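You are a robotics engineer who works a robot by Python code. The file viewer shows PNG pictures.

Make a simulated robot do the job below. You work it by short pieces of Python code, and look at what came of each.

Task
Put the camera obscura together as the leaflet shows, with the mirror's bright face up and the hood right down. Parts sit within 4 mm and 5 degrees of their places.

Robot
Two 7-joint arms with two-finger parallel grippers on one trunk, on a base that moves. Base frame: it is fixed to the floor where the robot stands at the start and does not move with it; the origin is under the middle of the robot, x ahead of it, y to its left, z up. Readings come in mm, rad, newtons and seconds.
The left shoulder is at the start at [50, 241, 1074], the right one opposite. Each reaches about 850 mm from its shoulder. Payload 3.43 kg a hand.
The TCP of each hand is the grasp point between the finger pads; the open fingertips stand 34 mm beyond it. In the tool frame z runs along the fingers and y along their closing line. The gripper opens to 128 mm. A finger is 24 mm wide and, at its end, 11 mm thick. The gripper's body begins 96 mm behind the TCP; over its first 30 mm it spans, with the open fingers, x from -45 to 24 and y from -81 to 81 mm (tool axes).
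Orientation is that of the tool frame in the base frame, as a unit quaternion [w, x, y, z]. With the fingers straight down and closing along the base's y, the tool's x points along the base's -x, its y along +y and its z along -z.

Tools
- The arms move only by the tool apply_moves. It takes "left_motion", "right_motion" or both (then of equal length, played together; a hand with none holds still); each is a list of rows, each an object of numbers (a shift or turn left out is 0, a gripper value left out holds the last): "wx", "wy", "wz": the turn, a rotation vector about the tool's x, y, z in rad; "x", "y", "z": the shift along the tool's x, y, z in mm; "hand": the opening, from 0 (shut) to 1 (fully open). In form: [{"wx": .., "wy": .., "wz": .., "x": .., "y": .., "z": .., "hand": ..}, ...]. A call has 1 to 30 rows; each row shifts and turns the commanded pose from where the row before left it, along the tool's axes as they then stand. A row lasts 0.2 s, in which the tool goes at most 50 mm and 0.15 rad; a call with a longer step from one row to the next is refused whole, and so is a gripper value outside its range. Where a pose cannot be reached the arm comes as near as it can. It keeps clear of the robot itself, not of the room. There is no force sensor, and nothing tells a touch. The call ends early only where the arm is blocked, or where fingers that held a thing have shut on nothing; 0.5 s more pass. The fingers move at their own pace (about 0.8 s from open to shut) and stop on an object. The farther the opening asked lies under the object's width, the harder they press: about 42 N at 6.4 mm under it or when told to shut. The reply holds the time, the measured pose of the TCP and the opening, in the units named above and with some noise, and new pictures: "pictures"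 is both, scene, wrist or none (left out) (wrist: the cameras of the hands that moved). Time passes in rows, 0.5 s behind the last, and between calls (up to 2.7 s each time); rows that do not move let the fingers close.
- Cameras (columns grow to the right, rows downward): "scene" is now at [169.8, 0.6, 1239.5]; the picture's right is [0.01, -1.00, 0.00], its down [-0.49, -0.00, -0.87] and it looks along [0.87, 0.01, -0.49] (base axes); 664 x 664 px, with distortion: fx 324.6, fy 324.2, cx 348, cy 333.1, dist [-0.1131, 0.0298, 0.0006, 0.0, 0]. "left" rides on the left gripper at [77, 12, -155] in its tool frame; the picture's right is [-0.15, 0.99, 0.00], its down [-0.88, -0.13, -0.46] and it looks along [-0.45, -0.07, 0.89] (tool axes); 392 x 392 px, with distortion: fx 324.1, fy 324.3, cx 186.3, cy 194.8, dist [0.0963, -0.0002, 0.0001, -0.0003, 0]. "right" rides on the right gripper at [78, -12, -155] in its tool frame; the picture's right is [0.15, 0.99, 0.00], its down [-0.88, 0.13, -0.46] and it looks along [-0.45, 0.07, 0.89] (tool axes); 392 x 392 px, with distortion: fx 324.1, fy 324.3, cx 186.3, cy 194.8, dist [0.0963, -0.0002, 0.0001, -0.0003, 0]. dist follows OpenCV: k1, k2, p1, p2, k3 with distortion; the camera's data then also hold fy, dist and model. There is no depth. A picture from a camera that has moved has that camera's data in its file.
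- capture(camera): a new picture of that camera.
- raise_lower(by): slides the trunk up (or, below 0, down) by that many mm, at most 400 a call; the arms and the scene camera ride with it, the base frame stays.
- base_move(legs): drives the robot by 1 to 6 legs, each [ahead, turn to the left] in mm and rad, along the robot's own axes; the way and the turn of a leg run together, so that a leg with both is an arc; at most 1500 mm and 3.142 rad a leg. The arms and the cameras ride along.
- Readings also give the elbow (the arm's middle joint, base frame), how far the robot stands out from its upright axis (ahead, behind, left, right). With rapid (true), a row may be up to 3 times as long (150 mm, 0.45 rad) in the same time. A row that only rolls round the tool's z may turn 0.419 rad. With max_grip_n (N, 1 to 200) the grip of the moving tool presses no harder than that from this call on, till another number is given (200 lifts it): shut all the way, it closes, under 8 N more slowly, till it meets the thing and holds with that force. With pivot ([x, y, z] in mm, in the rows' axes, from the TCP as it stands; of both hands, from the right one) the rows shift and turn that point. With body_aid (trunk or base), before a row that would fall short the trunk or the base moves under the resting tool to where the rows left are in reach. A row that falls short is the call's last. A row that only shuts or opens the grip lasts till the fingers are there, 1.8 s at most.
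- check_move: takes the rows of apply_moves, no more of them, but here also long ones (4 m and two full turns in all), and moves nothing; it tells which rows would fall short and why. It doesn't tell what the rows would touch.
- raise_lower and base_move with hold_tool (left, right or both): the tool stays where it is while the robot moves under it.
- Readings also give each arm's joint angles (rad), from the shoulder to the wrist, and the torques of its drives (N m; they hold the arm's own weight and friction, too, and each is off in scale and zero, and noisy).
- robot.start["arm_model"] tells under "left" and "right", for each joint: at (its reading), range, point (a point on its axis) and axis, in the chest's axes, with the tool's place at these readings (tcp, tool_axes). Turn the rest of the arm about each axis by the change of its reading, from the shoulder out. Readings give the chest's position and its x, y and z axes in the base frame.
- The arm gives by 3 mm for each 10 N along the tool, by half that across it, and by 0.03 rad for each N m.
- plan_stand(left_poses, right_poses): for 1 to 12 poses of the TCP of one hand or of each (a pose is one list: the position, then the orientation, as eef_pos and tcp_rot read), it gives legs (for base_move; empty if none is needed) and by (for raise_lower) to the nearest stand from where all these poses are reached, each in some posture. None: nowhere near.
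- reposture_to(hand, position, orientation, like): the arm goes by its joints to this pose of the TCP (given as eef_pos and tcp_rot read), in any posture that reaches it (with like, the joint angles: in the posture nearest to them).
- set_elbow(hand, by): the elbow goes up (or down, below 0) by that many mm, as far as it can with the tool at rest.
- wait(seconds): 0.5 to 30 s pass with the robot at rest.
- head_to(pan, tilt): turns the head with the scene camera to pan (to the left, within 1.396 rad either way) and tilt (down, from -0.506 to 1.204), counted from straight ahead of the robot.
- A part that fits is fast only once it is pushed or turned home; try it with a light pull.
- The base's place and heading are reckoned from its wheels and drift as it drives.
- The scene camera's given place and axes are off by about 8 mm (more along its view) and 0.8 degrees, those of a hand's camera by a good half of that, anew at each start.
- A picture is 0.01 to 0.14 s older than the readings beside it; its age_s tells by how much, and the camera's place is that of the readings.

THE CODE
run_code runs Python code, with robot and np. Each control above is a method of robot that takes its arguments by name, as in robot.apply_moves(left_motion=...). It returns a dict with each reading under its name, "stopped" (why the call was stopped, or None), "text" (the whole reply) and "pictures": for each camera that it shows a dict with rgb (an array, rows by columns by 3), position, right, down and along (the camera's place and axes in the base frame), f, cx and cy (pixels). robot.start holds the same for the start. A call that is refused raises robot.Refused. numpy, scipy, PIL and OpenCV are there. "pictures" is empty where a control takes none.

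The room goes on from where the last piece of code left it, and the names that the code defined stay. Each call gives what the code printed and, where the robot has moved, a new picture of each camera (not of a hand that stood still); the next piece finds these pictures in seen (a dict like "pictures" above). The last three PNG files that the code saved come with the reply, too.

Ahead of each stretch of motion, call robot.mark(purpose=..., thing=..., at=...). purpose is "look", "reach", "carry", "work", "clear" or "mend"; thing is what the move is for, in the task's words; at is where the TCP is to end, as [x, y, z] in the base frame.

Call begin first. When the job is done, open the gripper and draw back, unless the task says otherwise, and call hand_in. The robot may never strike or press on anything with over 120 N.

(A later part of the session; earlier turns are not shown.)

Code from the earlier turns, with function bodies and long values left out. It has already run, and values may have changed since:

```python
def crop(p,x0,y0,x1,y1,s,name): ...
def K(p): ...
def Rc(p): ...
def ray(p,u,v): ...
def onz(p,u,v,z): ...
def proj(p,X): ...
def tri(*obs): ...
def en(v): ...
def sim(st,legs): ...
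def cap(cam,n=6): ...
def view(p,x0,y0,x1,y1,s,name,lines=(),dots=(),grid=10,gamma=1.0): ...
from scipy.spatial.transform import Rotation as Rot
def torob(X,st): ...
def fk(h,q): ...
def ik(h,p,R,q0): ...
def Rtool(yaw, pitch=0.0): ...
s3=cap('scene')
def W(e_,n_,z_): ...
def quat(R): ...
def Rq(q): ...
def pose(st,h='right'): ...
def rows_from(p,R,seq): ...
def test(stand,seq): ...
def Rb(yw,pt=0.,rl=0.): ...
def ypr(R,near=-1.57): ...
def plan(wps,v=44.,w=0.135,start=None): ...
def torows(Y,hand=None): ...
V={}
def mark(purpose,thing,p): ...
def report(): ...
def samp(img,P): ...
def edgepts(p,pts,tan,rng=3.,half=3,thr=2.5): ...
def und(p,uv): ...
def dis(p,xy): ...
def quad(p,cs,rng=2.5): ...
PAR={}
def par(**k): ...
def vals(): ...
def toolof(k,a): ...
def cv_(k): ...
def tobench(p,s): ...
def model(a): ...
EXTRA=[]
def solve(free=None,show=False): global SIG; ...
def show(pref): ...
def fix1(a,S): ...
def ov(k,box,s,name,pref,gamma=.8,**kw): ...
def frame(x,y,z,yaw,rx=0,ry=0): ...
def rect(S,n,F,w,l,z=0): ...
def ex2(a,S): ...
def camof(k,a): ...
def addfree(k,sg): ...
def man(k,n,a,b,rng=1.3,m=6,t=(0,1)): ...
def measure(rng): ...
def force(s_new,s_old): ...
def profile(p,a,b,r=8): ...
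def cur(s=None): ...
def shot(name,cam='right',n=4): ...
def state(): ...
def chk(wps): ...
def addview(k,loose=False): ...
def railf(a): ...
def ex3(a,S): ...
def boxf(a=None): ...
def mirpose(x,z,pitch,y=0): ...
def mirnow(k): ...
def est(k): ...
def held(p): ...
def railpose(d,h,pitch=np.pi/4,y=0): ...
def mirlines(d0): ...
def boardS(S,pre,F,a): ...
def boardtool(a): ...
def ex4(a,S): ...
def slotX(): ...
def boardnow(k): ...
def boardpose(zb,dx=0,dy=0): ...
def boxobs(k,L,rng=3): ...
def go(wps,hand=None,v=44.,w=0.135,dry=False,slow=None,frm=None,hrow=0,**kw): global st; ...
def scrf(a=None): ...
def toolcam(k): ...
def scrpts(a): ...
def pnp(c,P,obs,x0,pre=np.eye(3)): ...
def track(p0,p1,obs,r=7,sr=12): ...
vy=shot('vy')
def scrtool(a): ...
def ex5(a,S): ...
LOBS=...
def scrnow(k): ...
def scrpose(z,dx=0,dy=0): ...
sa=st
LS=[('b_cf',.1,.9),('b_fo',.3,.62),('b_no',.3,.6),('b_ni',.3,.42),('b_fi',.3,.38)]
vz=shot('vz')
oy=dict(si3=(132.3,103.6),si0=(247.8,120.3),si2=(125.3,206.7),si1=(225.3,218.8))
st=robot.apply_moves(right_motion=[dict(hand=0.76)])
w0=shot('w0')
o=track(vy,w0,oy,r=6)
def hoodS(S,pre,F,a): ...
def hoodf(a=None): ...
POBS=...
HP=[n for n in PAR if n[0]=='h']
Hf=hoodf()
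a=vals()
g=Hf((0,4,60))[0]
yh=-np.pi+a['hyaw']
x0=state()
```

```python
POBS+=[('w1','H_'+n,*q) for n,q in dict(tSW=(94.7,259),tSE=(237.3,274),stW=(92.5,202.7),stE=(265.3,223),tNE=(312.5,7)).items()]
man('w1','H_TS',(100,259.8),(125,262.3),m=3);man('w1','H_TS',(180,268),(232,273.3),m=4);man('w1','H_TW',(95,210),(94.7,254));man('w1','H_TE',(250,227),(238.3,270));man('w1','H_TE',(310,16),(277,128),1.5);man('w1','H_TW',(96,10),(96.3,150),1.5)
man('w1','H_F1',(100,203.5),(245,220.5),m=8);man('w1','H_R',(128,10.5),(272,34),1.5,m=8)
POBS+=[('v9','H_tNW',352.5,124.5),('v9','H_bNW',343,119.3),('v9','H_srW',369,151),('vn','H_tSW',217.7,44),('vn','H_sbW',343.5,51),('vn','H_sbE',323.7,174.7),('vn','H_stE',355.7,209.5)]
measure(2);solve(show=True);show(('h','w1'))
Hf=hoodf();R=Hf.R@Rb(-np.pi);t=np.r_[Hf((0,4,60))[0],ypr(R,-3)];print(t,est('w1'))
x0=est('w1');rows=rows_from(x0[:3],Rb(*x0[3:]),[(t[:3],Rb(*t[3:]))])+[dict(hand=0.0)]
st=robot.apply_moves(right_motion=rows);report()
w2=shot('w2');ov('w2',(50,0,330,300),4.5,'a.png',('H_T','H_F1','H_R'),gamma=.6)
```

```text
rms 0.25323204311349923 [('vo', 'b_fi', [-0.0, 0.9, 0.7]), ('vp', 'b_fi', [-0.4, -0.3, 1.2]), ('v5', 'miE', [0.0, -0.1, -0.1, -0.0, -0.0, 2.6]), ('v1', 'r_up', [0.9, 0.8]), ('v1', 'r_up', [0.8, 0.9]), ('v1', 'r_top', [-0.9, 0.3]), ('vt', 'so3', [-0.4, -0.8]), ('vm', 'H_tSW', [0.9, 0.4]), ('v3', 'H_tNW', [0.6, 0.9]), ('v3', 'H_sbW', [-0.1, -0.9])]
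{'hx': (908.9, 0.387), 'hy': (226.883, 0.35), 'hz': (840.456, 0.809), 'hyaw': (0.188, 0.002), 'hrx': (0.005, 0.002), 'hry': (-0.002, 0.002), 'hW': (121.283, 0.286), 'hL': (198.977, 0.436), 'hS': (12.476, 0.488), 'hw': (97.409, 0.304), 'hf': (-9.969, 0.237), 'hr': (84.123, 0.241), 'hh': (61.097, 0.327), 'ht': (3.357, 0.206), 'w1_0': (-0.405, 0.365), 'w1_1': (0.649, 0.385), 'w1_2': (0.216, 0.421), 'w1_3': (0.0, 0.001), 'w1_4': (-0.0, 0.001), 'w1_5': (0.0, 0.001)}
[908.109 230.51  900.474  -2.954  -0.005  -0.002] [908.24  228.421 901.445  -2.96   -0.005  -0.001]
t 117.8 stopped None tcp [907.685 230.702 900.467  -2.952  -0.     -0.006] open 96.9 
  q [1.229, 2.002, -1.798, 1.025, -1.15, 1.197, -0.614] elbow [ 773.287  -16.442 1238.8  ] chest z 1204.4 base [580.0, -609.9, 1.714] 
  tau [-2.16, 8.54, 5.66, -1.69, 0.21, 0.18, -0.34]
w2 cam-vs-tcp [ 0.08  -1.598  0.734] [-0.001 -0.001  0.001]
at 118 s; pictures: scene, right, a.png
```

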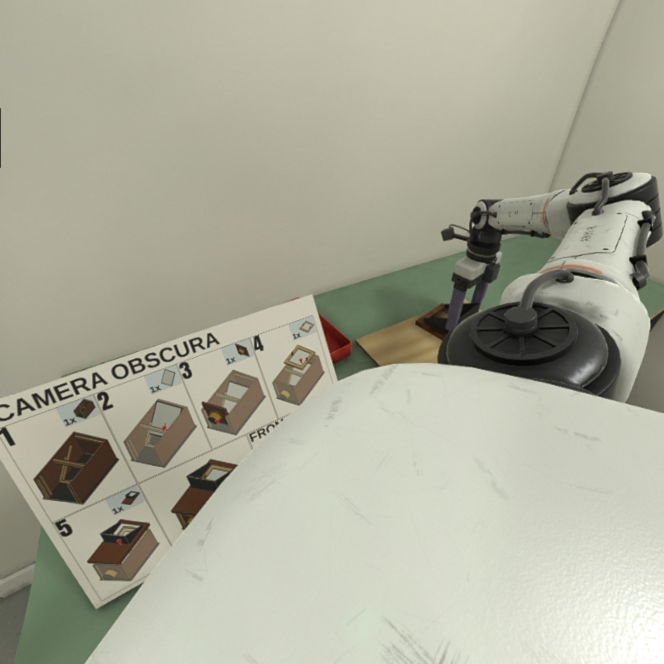

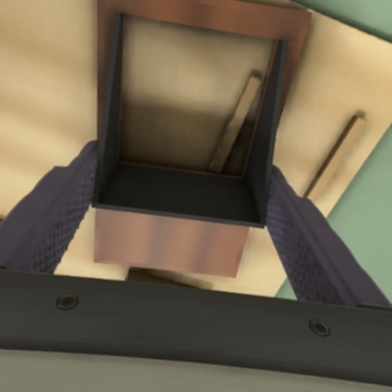

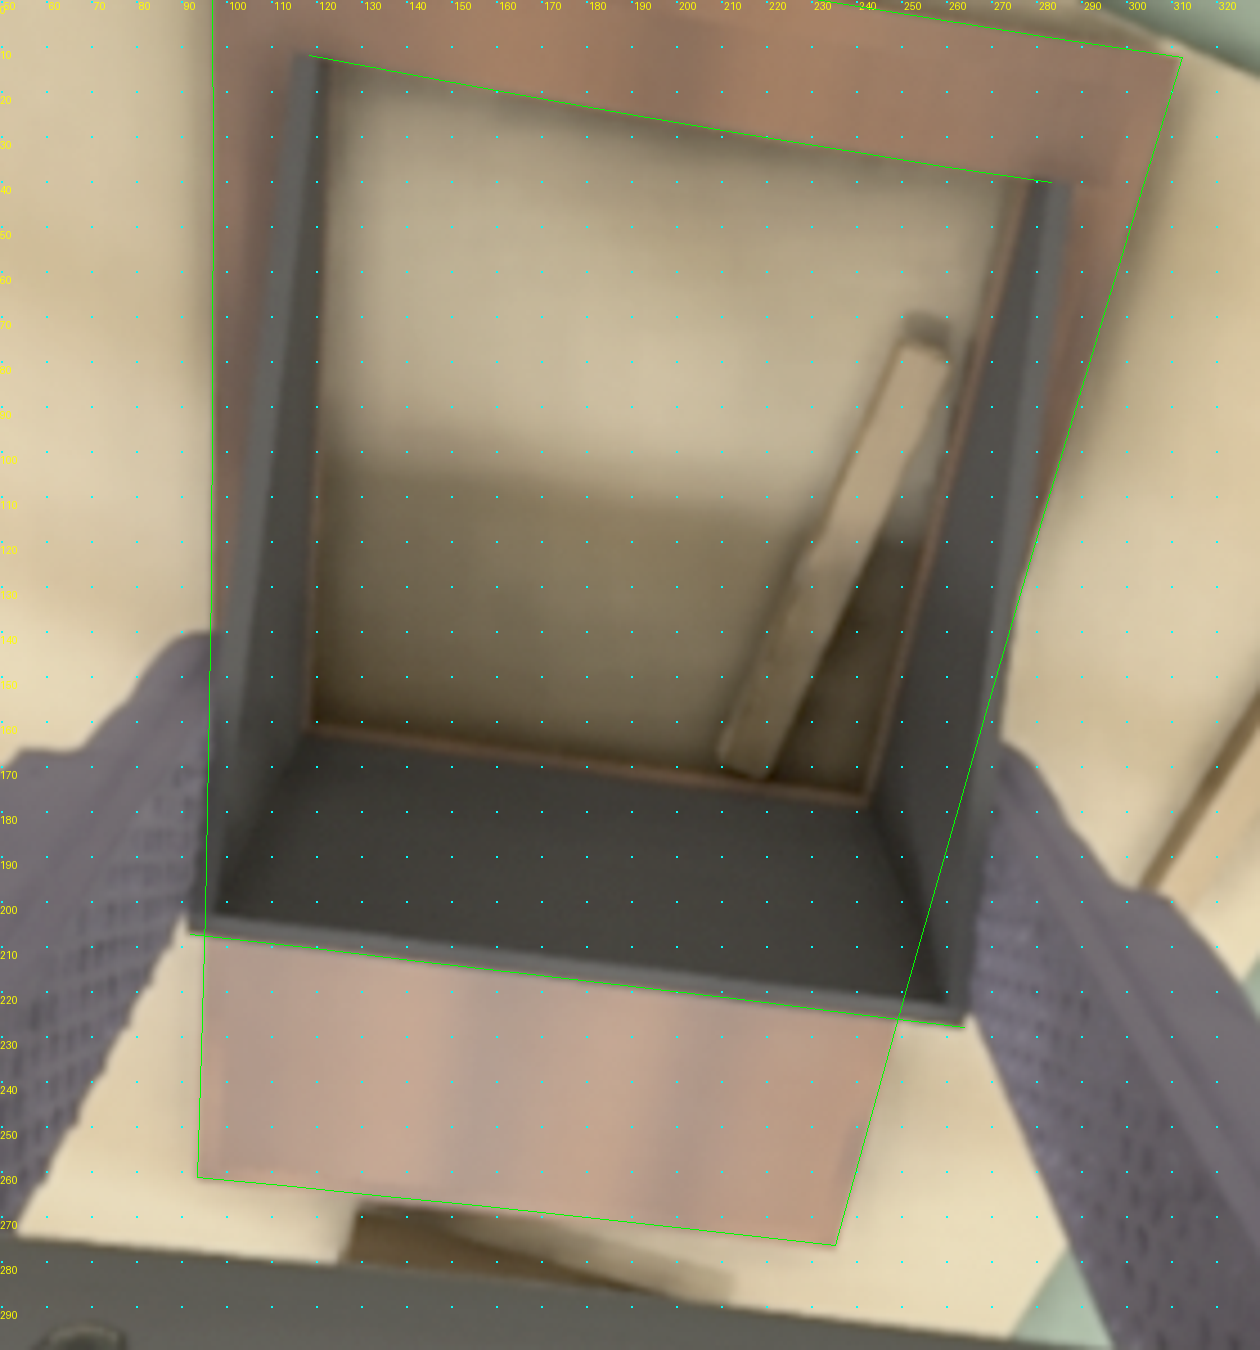

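```python
a=vals();g=boxf()((-a['bL']/2+4,0,0))[0];yq=-1.5*np.pi+a['byaw'];print(g)
mark("carry","hood",(g[0],g[1],995))
x0=state()
ok=go([(x0[0],x0[1],945,x0[3],0),(770,305,1012,-3.6,0),(600,370,1038,-4.3,0),(400,375,1038,yq+.05,0),(g[0]+15,g[1],1032,yq,0),(g[0],g[1],1016,yq,0)],frm=x0,v=40,w=.125)
w3=shot('w3');ov('w3',(50,0,330,300),4.5,'a.png',('b_',),gamma=.6);view(w3,70,0,330,290,5,'b.png',gamma=.6)
```

```text
[289.402 374.98  930.301]
t 122.6 stopped None tcp [ 290.306  371.806 1018.342   -4.715    0.006    0.001] open 96.9 
  q [1.414, 0.852, -1.117, 1.248, -1.78, 1.847, 2.566] elbow [ 522.682  198.467 1176.9  ] chest z 1201.1 base [580.0, -609.9, 1.714] 
  tau [13.69, 3.13, 7.54, 2.18, 0.19, 0.08, -0.32]
w3 cam-vs-tcp [ 0.068 -1.289 -1.715] [-0.003 -0.002  0.001]
at 123 s; pictures: scene, right, a.png, b.png
```

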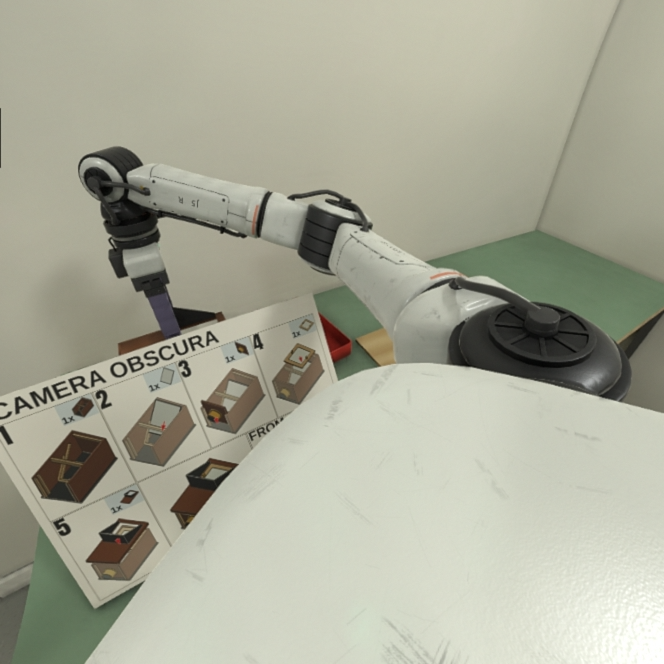

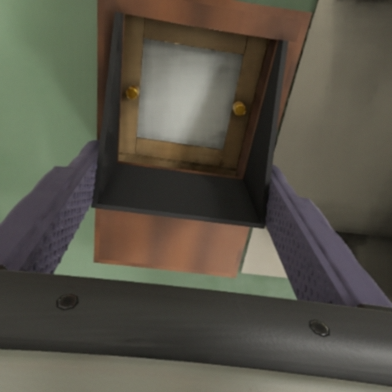

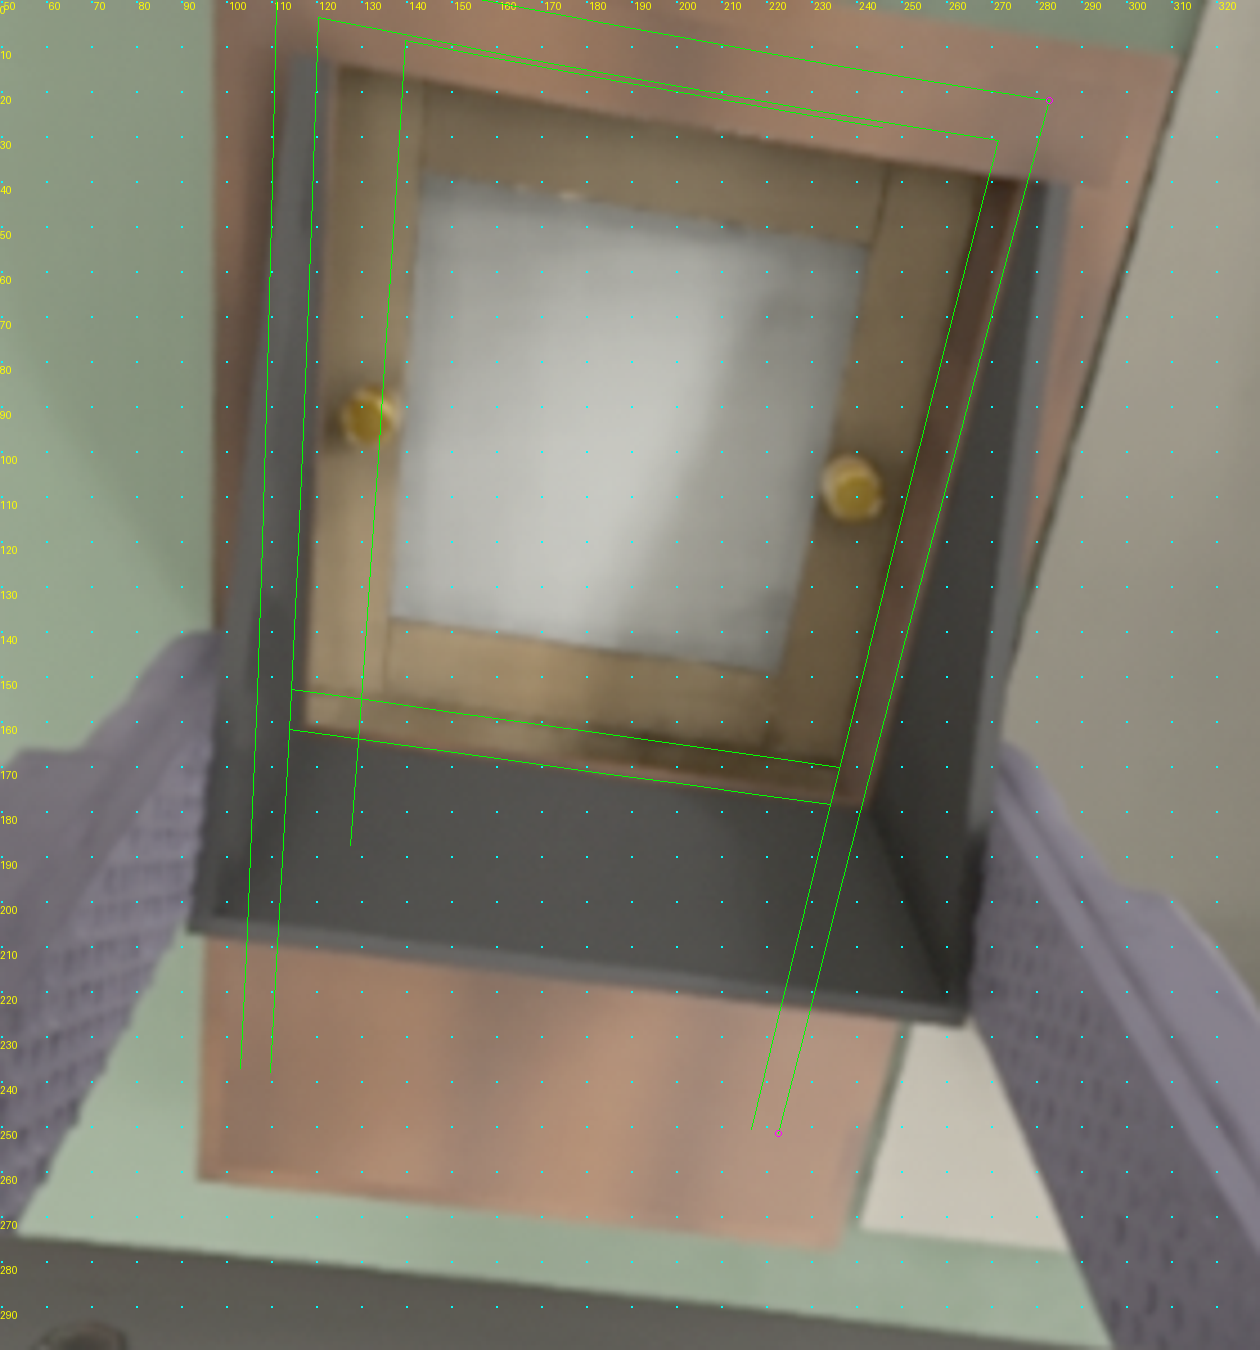

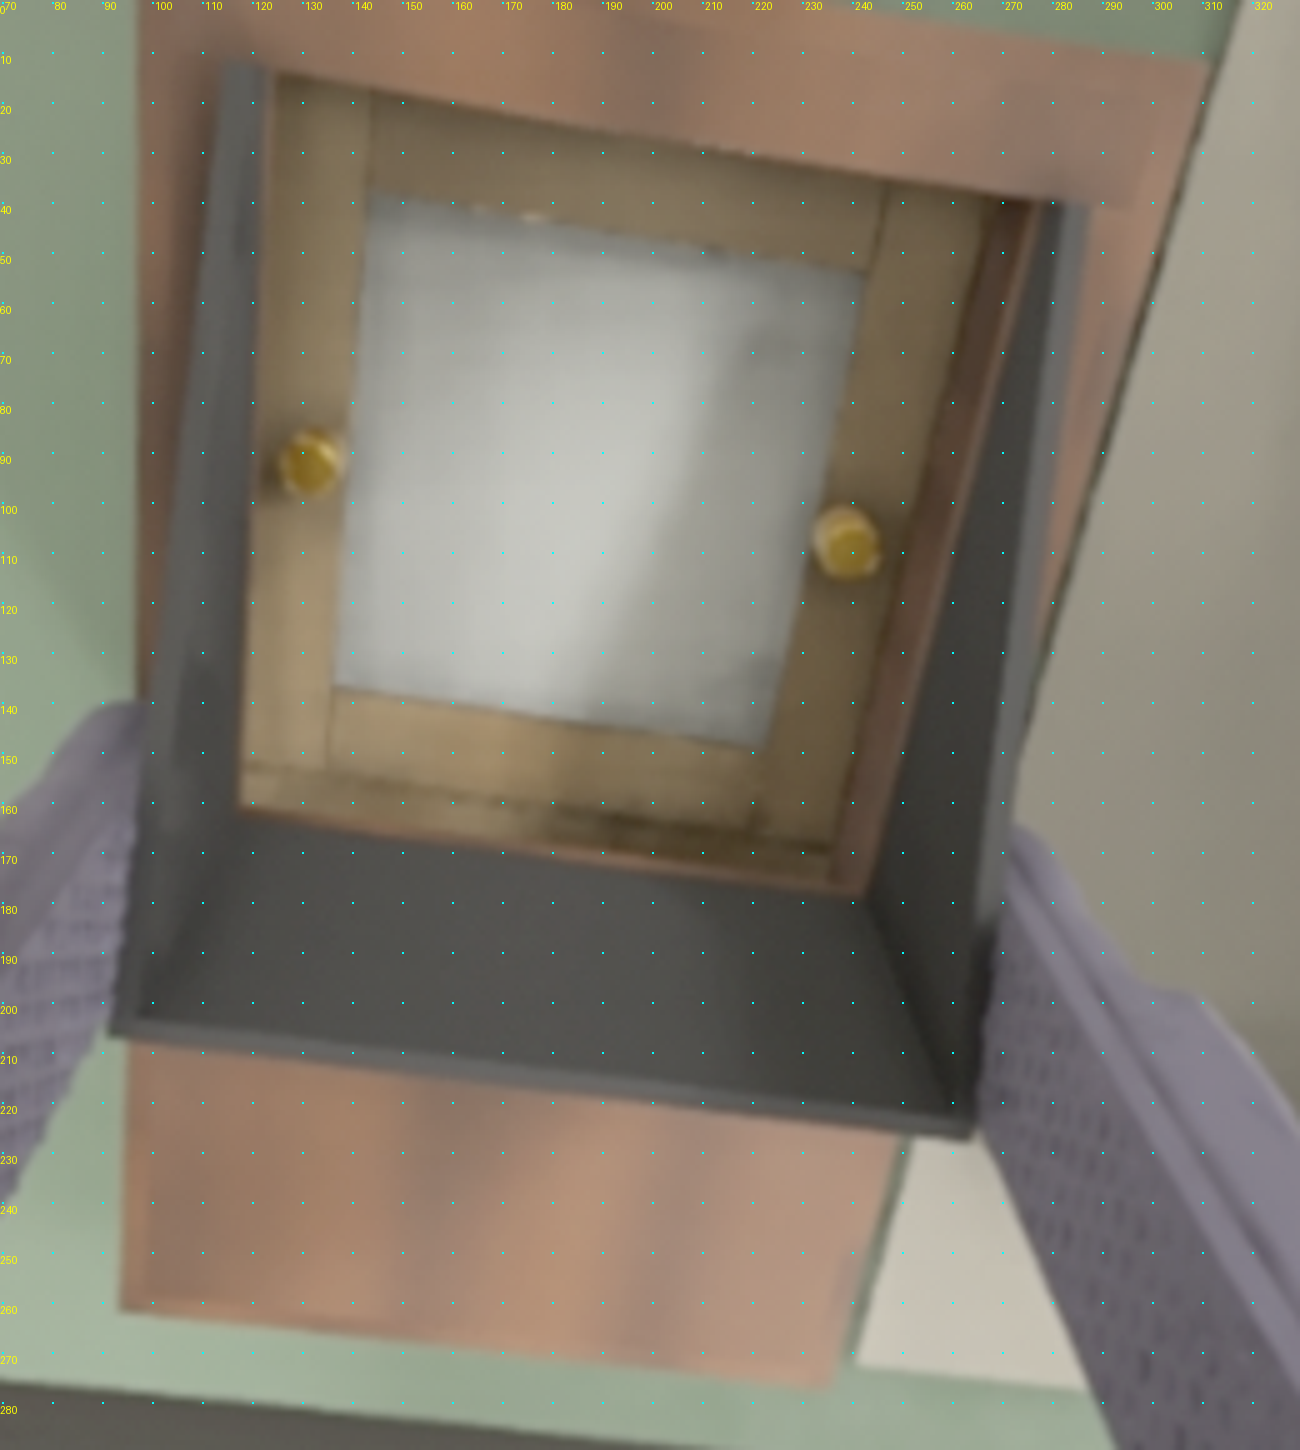

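```python
par(zx=(-55.6,2),zy=(0,2),zz=(-2,2),zyaw=(0,.02),jx=(-3.5,3),jy=(0,.5),jz=(60,3),jyaw=(0,.005),jrx=(0,.01),jry=(0,.005))
H0=np.array([[0,1,0],[1,0,0],[0,0,-1.]]);HH=['w3']
def hoodtool(a): return np.array([a['jx'],a['jy'],a['jz']]),H0@frame(0,0,0,a['jyaw'],a['jrx'],a['jry']).R
def ex6(a,S):
    B=boxf(a);Z=frame(a['zx'],a['zy'],a['zz'],a['zyaw']);F=lambda *P:B(*Z(*P))
    rect(S,'Zsi',F,a['sw'],a['sl']);S['ZkN']=F((0,a['ky'],a['kz']));S['ZkS']=F((0,-a['ky'],a['kz']))
    tb,Rb_=hoodtool(a)
    for k in HH:
        t,R=toolof(k,a);hoodS(S,'J'+k,lambda *P:(np.array(P,float)@Rb_.T+tb)@R.T+t,a)
EXTRA.append(ex6)
POBS+=[('w0','Z'+n,*q) for n,q in o.items()]
LOBS+=[('w0',)+l for l in LS+[('b_ro',.1,.9),('b_fo',.9,.97),('b_no',.92,.97)]]
o3=dict(si1=(143.3,38),si2=(243,54),si3=(222.7,149.5),si0=(136,137),kN=(130.5,93),kS=(239.8,109.5))
POBS+=[('w3','Z'+n,*q) for n,q in o3.items()]
POBS+=[('w3','Jw3'+n,*q) for n,q in dict(tSW=(93.3,261.7),tSE=(235.7,277.5),stW=(90.7,206.5),stE=(264,228),tNE=(312,12.5)).items()]
man('w3','Jw3TS',(100,262.4),(230,277),m=8);man('w3','Jw3TW',(94.6,212),(93.5,257));man('w3','Jw3TE',(248,231),(237,273));man('w3','Jw3TW',(96.8,8),(96.6,135));man('w3','Jw3TN',(243,2),(305,11.5),1.5)
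man('w3','Jw3F1',(100,207.7),(245,225.7),m=8);man('w3','Jw3R',(128,14.7),(262,37.8),1.5,m=8)
measure(2);solve(show=True);show(('z','j','w3','hW','hL','b'))
def hoodnow(k):
    a=vals();t,R=toolof(k,a);tb,Rb_=hoodtool(a);B=boxf()
    P=np.array([(x*a['hW']/2,y*a['hL']/2,-a['hS']) for y in (-1,1) for x in (-1,1)]);P=(((P@Rb_.T+tb)@R.T+t)-B.t)@B.R+[a['bL']/2,0,0];print('skirt corners\n',P,'\ncentre',P.mean(0),'top z',P.mean(0)[2]+a['hS'])
def hoodpose(zb,dx=0,dy=0):
    a=vals();tb,Rb_=hoodtool(a);B=boxf();R=B.R@Rot.from_euler('z',-np.pi/2).as_matrix()@Rb_.T
    return np.r_[B((-a['bL']/2+dx,dy,zb+a['hS']))[0]-R@tb,ypr(R,-4.7)]
hoodnow('w3');print(est('w3'),hoodpose(3))
```

```text
rms 0.2564413160192024 [('vo', 'b_fi', [-0.0, 1.0, 0.9]), ('vp', 'b_fi', [-0.4, -0.3, 1.3]), ('v5', 'miE', [0.0, -0.0, -0.1, -0.0, -0.0, 2.6]), ('v1', 'r_up', [0.9, 0.8]), ('v1', 'r_up', [0.8, 0.9]), ('v1', 'r_top', [-0.9, 0.3]), ('vt', 'so3', [-0.4, -0.8]), ('vm', 'H_tSW', [0.9, 0.4]), ('v3', 'H_tNW', [0.6, 0.9]), ('v3', 'H_sbW', [-0.2, -0.9]), ('vn', 'H_tSW', [0.8, 0.3]), ('w3', 'Zsi1', [-0.5, -0.8]), ('w3', 'ZkN', [0.9, 0.2])]
{'bx': (380.178, 0.371), 'by': (374.067, 0.208), 'bz': (930.057, 0.815), 'byaw': (-0.01, 0.002), 'bL': (189.591, 0.668), 'bW': (111.333, 0.303), 'bt': (5.86, 0.045), 'bf': (-114.087, 0.303), 'br': (-106.52, 0.29), 'bH': (103.392, 0.735), 'hW': (121.263, 0.266), 'hL': (198.968, 0.419), 'w3_0': (0.13, 0.465), 'w3_1': (0.07, 0.329), 'w3_2': (0.359, 0.627), 'w3_3': (0.0, 0.001), 'w3_4': (-0.0, 0.001), 'w3_5': (-0.0, 0.001), 'zx': (-56.972, 0.423), 'zy': (-0.477, 0.186), 'zz': (-2.692, 0.817), 'zyaw': (0.005, 0.003), 'jx': (-3.982, 0.275), 'jy': (0.083, 0.136), 'jz': (59.093, 0.711), 'jyaw': (-0.001, 0.002), 'jrx': (-0.002, 0.002), 'jry': (-0.002, 0.002)}
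skirt corners
 [[-99.161  56.913  17.812]
 [-98.469 -64.348  17.899]
 [ 99.797  58.048  16.237]
 [100.49  -63.213  16.324]] 
centre [ 0.664 -3.15  17.068] top z 29.57562718319539
[ 290.436  371.876 1018.701   -4.716    0.006    0.001] [ 289.237  374.961 1004.666   -4.721   -0.002    0.002]
at 123 s; pictures: none, as the robot has not moved
```

```python
def locate(k,kprev,oprev):
    o=track(V[kprev],V[k],oprev,r=6,sr=10);print(o)
    POBS.extend([(k,'Z'+n,*q) for n,q in o.items()]);solve(free=[f'{k}_{i}' for i in range(6)]);show((k,))
    S=model(vals());print('res',{n:np.round(proj(cv_(k),S['Z'+n])[0]-q,1).tolist() for n,q in o.items()})
    hoodnow(k);print('in hand',track(w3,V[k],dict(stW=(97,202),c=(241,178),d=(283,41)),r=5,sr=5));return o
sa=st
ok=go([hoodpose(2.5)],v=6,frm=est('w3'));print(force(st,sa))
w4=shot('w4');o4=locate('w4','w3',o3)
ov('w4',(90,0,300,200),6,'a.png',('b_','Z'),gamma=.6)
```

```text
t 123.9 stopped None tcp [ 289.547  375.392 1005.501   -4.725   -0.001   -0.006] open 96.9 
  q [1.395, 0.841, -1.126, 1.222, -1.791, 1.824, 2.559] elbow [ 518.989  196.057 1171.   ] chest z 1201.1 base [580.0, -609.9, 1.714] 
  tau [14.22, 3.31, 7.13, 2.14, 0.17, 0.11, -0.29]
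[-0.223 -0.031 -0.089]
w4 cam-vs-tcp [-1.587 -0.839 -0.998] [-0.     0.002 -0.001]
{'si2': (250.5, 55.25), 'si3': (229.7, 155.25), 'si0': (138.0, 143.0), 'kS': (247.55, 113.0)}
{'w4_0': (-0.11, 0.232), 'w4_1': (0.522, 0.229), 'w4_2': (-0.061, 0.572), 'w4_3': (0.0, 0.001), 'w4_4': (-0.0, 0.001), 'w4_5': (-0.0, 0.001)}
res {'si2': [0.4, -0.3], 'si3': [-0.6, -0.3], 'si0': [0.2, 0.2], 'kS': [-0.2, 0.4]}
skirt corners
 [[-99.2    61.411   3.491]
 [-99.611 -59.848   4.382]
 [ 99.767  60.733   3.183]
 [ 99.355 -60.526   4.074]] 
centre [0.078 0.442 3.783] top z 16.289920237541903
in hand {'stW': (97.0, 202.0), 'c': (241.75, 178.25), 'd': (283.0, 41.0)}
at 124 s; pictures: scene, right, a.png
```

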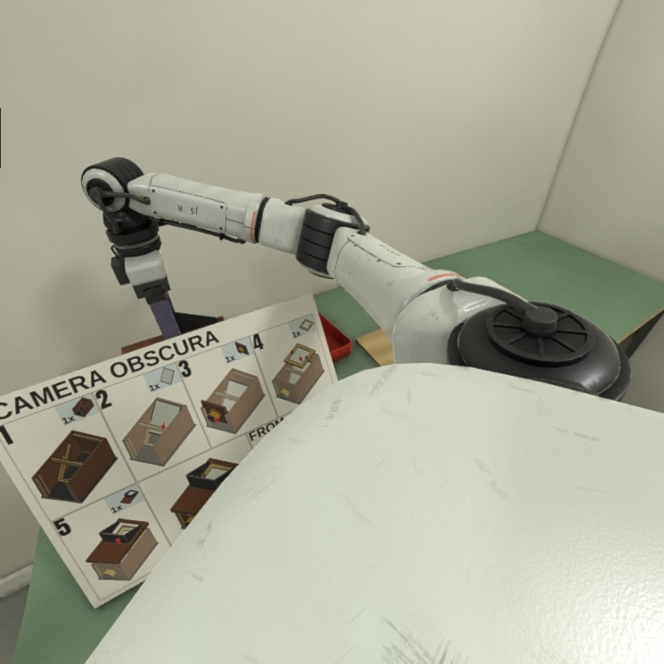

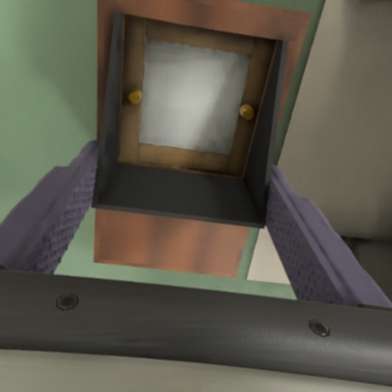

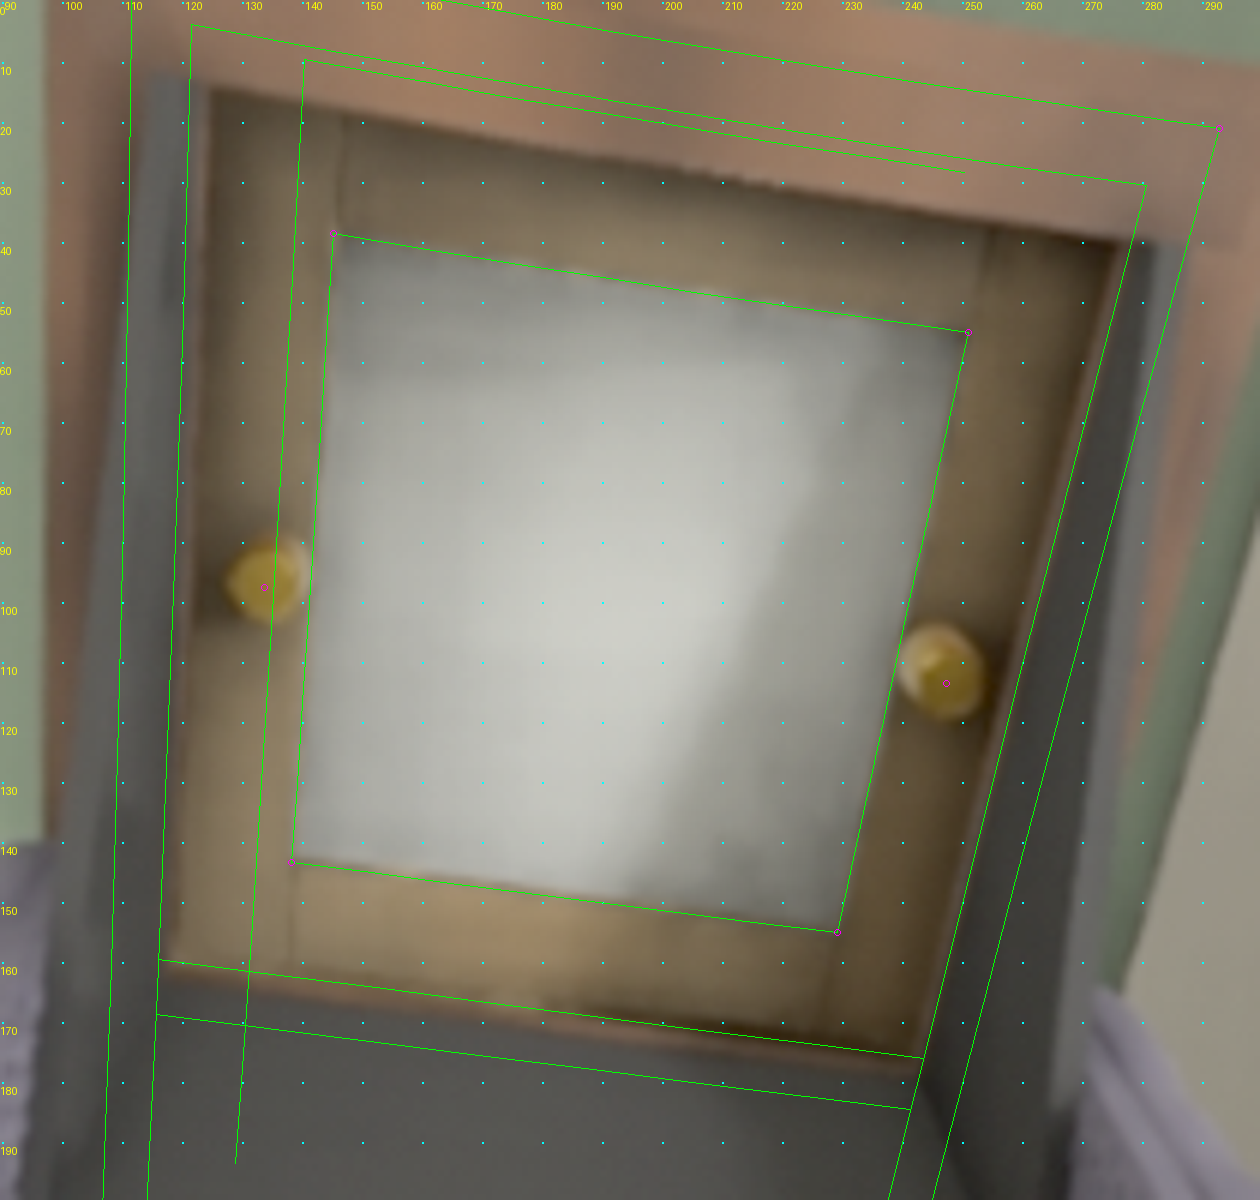

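```python
sa=st
ok=go([hoodpose(-5)],v=3.5,frm=est('w4'));print(force(st,sa))
w5=shot('w5');o4.update(si1=(145,38.7),kN=(133.5,97));o5=locate('w5','w4',o4)
ov('w5',(90,0,300,200),6,'a.png',('Z',),gamma=.6)
```

```text
t 125.2 stopped None tcp [288.054 375.273 995.109  -4.723  -0.004   0.   ] open 96.9 
  q [1.379, 0.841, -1.131, 1.225, -1.799, 1.806, 2.559] elbow [ 520.139  194.41  1167.   ] chest z 1201.1 base [580.0, -609.9, 1.714] 
  tau [14.38, 2.94, 7.17, 1.28, -0.25, 0.08, -0.3]
[-0.649 -1.573  0.212]
w5 cam-vs-tcp [-2.416 -1.244 -0.182] [-0.002 -0.001 -0.   ]
{'si2': (254.25, 57.5), 'si3': (231.7, 159.5), 'si0': (136.5, 146.25), 'kS': (249.8, 116.25), 'si1': (144.0, 39.45), 'kN': (131.75, 99.0)}
{'w5_0': (0.818, 0.221), 'w5_1': (0.266, 0.174), 'w5_2': (0.581, 0.541), 'w5_3': (0.0, 0.001), 'w5_4': (-0.0, 0.001), 'w5_5': (0.0, 0.001)}
res {'si2': [-0.1, -1.5], 'si3': [-0.8, -0.0], 'si0': [0.2, 0.7], 'kS': [0.3, 0.4], 'si1': [-0.0, -1.0], 'kN': [0.1, 0.7]}
skirt corners
 [[-99.622  61.214  -6.304]
 [-99.73  -60.048  -6.162]
 [ 99.346  61.037  -5.808]
 [ 99.237 -60.226  -5.667]] 
centre [-0.192  0.494 -5.985] top z 6.521960312189346
in hand {'stW': (97.0, 202.0), 'c': (241.5, 178.25), 'd': (282.75, 41.0)}
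at 125 s; pictures: scene, right, a.png
```

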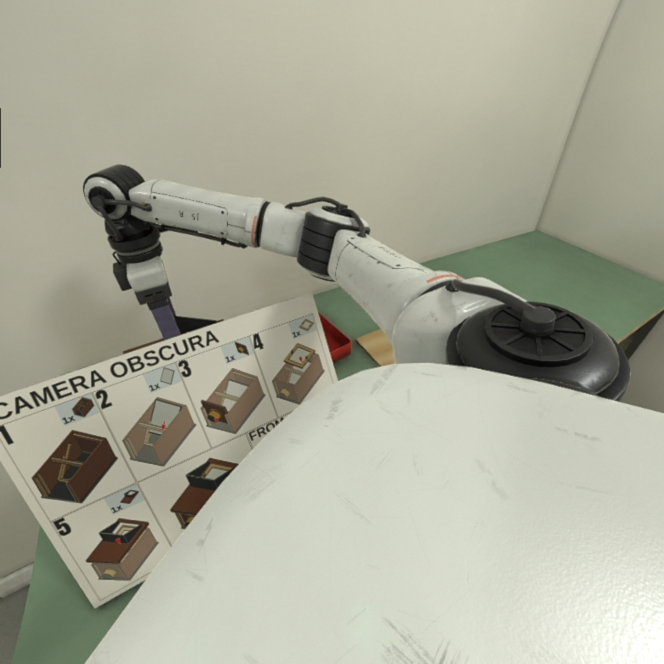

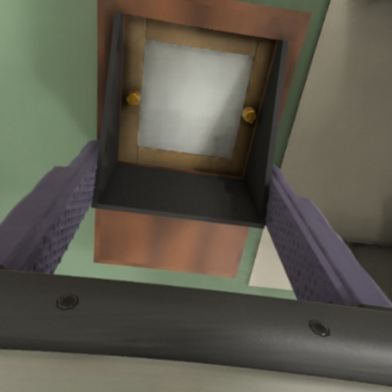

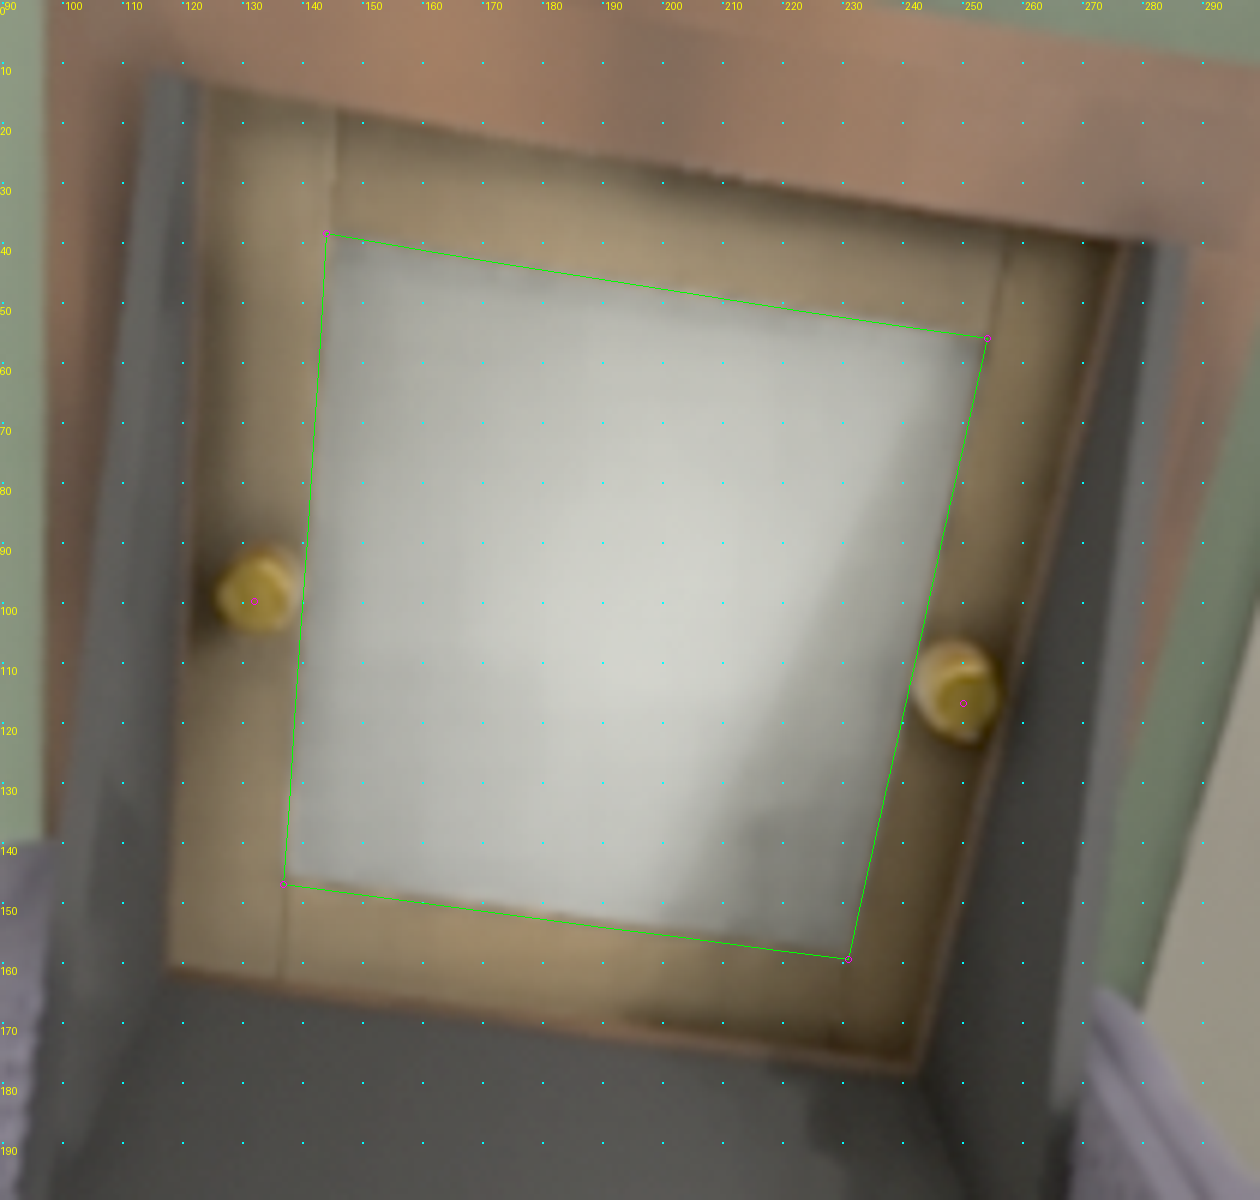

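```python
sa=st
mark("work","hood",(289,375,992))
st=robot.apply_moves(right_motion=[dict(z=3),dict(z=2.5),dict(z=2.5)]);report();print(force(st,sa))
w6=shot('w6');o6=locate('w6','w5',o5)
ov('w6',(90,0,300,200),6,'a.png',('Z',),gamma=.6)
```

```text
t 126.0 stopped None tcp [288.373 375.809 992.478  -4.723  -0.005   0.002] open 96.9 
  q [1.372, 0.843, -1.131, 1.229, -1.801, 1.799, 2.56] elbow [ 519.546  194.651 1165.5  ] chest z 1201.8 base [580.0, -609.9, 1.714] 
  tau [10.07, 2.63, 5.05, 1.32, 0.33, -0.26, -0.32]
[2.12  1.105 8.502]
w6 cam-vs-tcp [-0.674  1.133 -1.045] [-0.003 -0.    -0.001]
{'si2': (255.0, 58.0), 'si3': (231.95, 160.75), 'si0': (135.75, 146.75), 'kS': (250.55, 117.75), 'si1': (143.0, 39.45), 'kN': (130.5, 100.25)}
{'w6_0': (0.509, 0.203), 'w6_1': (-0.528, 0.174), 'w6_2': (0.301, 0.518), 'w6_3': (0.0, 0.001), 'w6_4': (-0.0, 0.001), 'w6_5': (0.0, 0.001)}
res {'si2': [-0.2, -1.6], 'si3': [-0.7, 0.2], 'si0': [0.2, 1.5], 'kS': [0.1, 0.1], 'si1': [0.2, -0.7], 'kN': [0.5, 0.4]}
skirt corners
 [[-99.538  61.096  -9.2  ]
 [-99.673 -60.167  -9.254]
 [ 99.429  60.874  -8.544]
 [ 99.294 -60.389  -8.598]] 
centre [-0.122  0.353 -8.899] top z 3.6079654112859565
in hand {'stW': (97.0, 202.0), 'c': (241.5, 178.0), 'd': (283.0, 41.0)}
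at 126 s; pictures: scene, a.png
```

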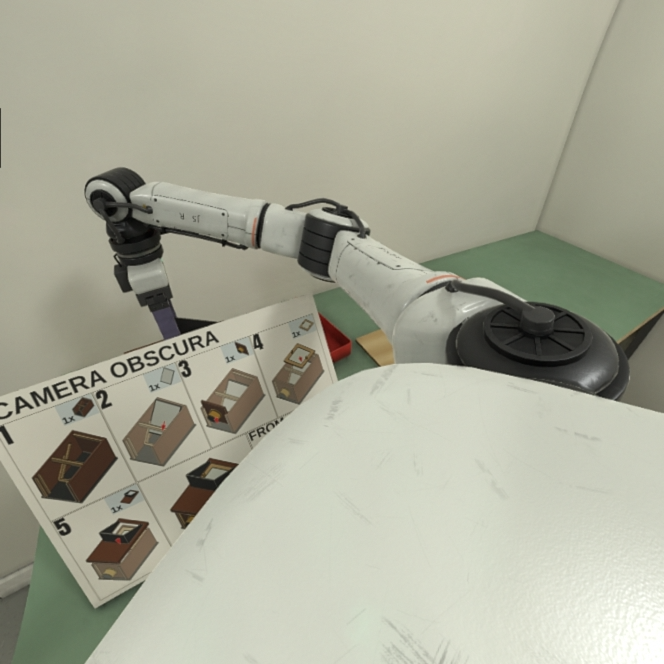

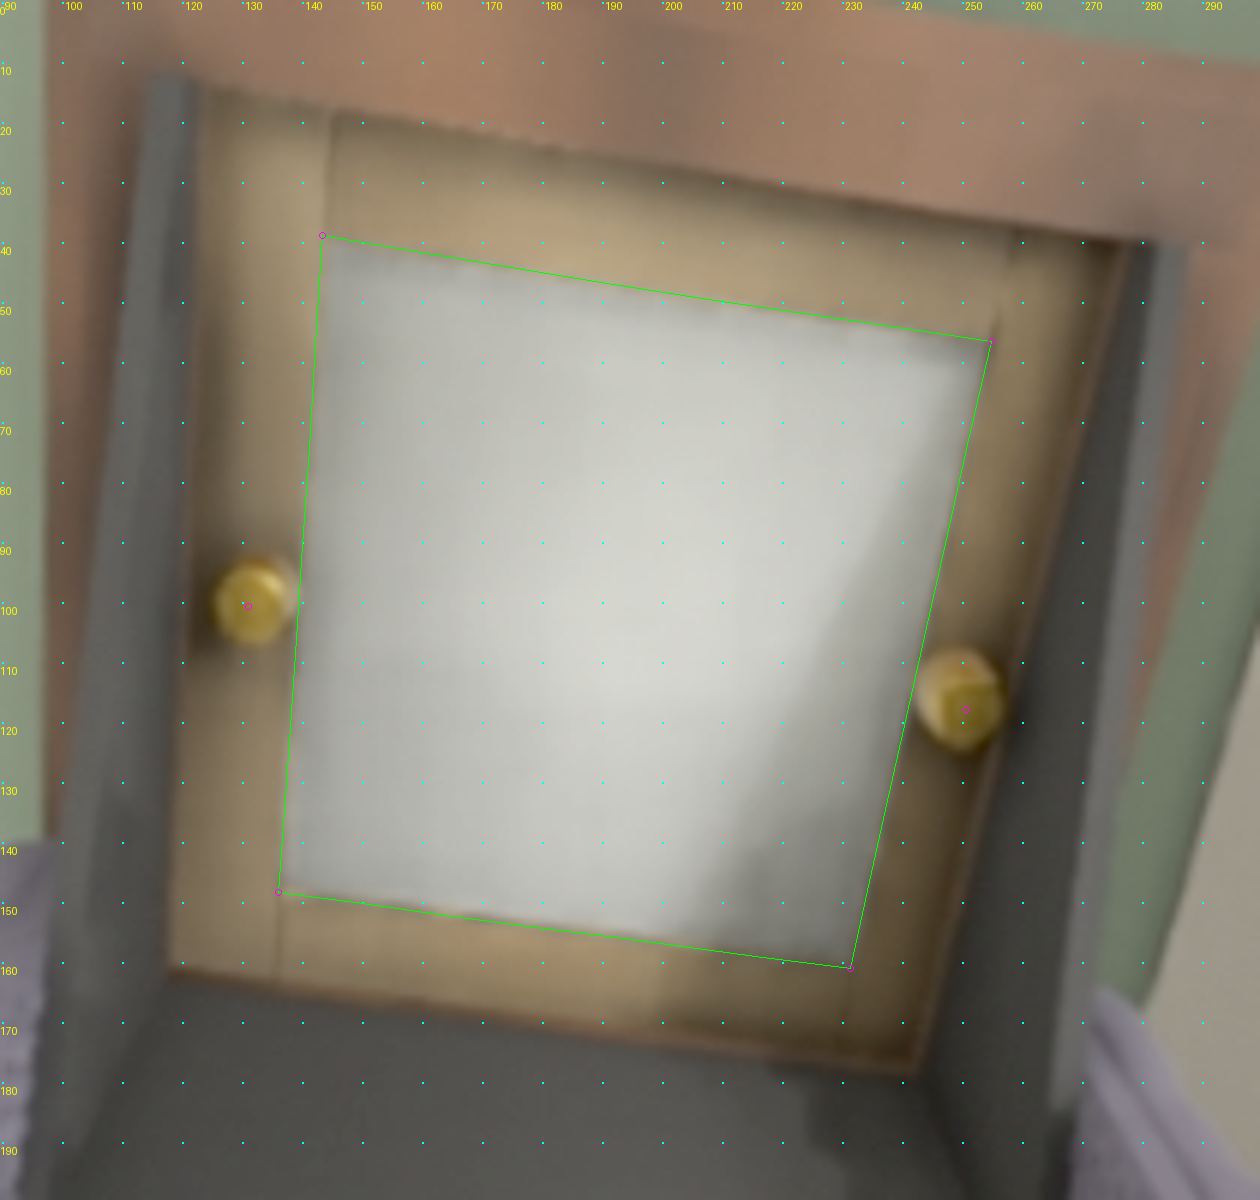

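```python
mark("clear","hood",(370,345,1150))
st=robot.apply_moves(right_motion=[dict(z=-4),dict(hand=1.0)]);report()
x0=state()
ok=go([(x0[0]+2,x0[1],1055,x0[3],0),(370,345,1150,-4.6,0)],frm=x0)
w7=shot('w7')
a=vals();B=boxf();S={};Fh=lambda *P:B(*(np.array(P,float)@Rot.from_euler('z',-np.pi/2).as_matrix().T+[-a['bL']/2,0,4]));hoodS(S,'',Fh,a)
view(cv_('w7'),70,70,260,280,6,'a.png',lines=[S[n] for n in ('TN','TS','TE','TW','BN','F1','R')],gamma=.7);view(w7,70,70,260,280,6,'b.png',gamma=.7,grid=0)
```

```text
t 126.9 stopped None tcp [288.443 375.106 992.242  -4.722  -0.005   0.004] open 128.0 
  q [1.37, 0.846, -1.131, 1.237, -1.801, 1.798, 2.566] elbow [ 523.11  195.04 1168.4 ] chest z 1201.7 base [580.0, -609.9, 1.714] 
  tau [14.52, 3.29, 6.75, 2.05, 0.07, 0.22, -0.29]
t 128.7 stopped None tcp [ 370.302  343.223 1149.436   -4.596    0.001    0.009] open 128.0 
  q [1.97, 1.059, -1.56, 1.37, -1.449, 1.953, 2.44] elbow [ 593.026  174.107 1266.3  ] chest z 1203.1 base [580.0, -609.9, 1.714] 
  tau [10.49, -4.45, 7.32, -0.04, 0.12, 0.28, -0.32]
w7 cam-vs-tcp [-0.411 -0.177 -0.928] [-0.001 -0.001 -0.002]
at 129 s; pictures: scene, right, a.png, b.png
```

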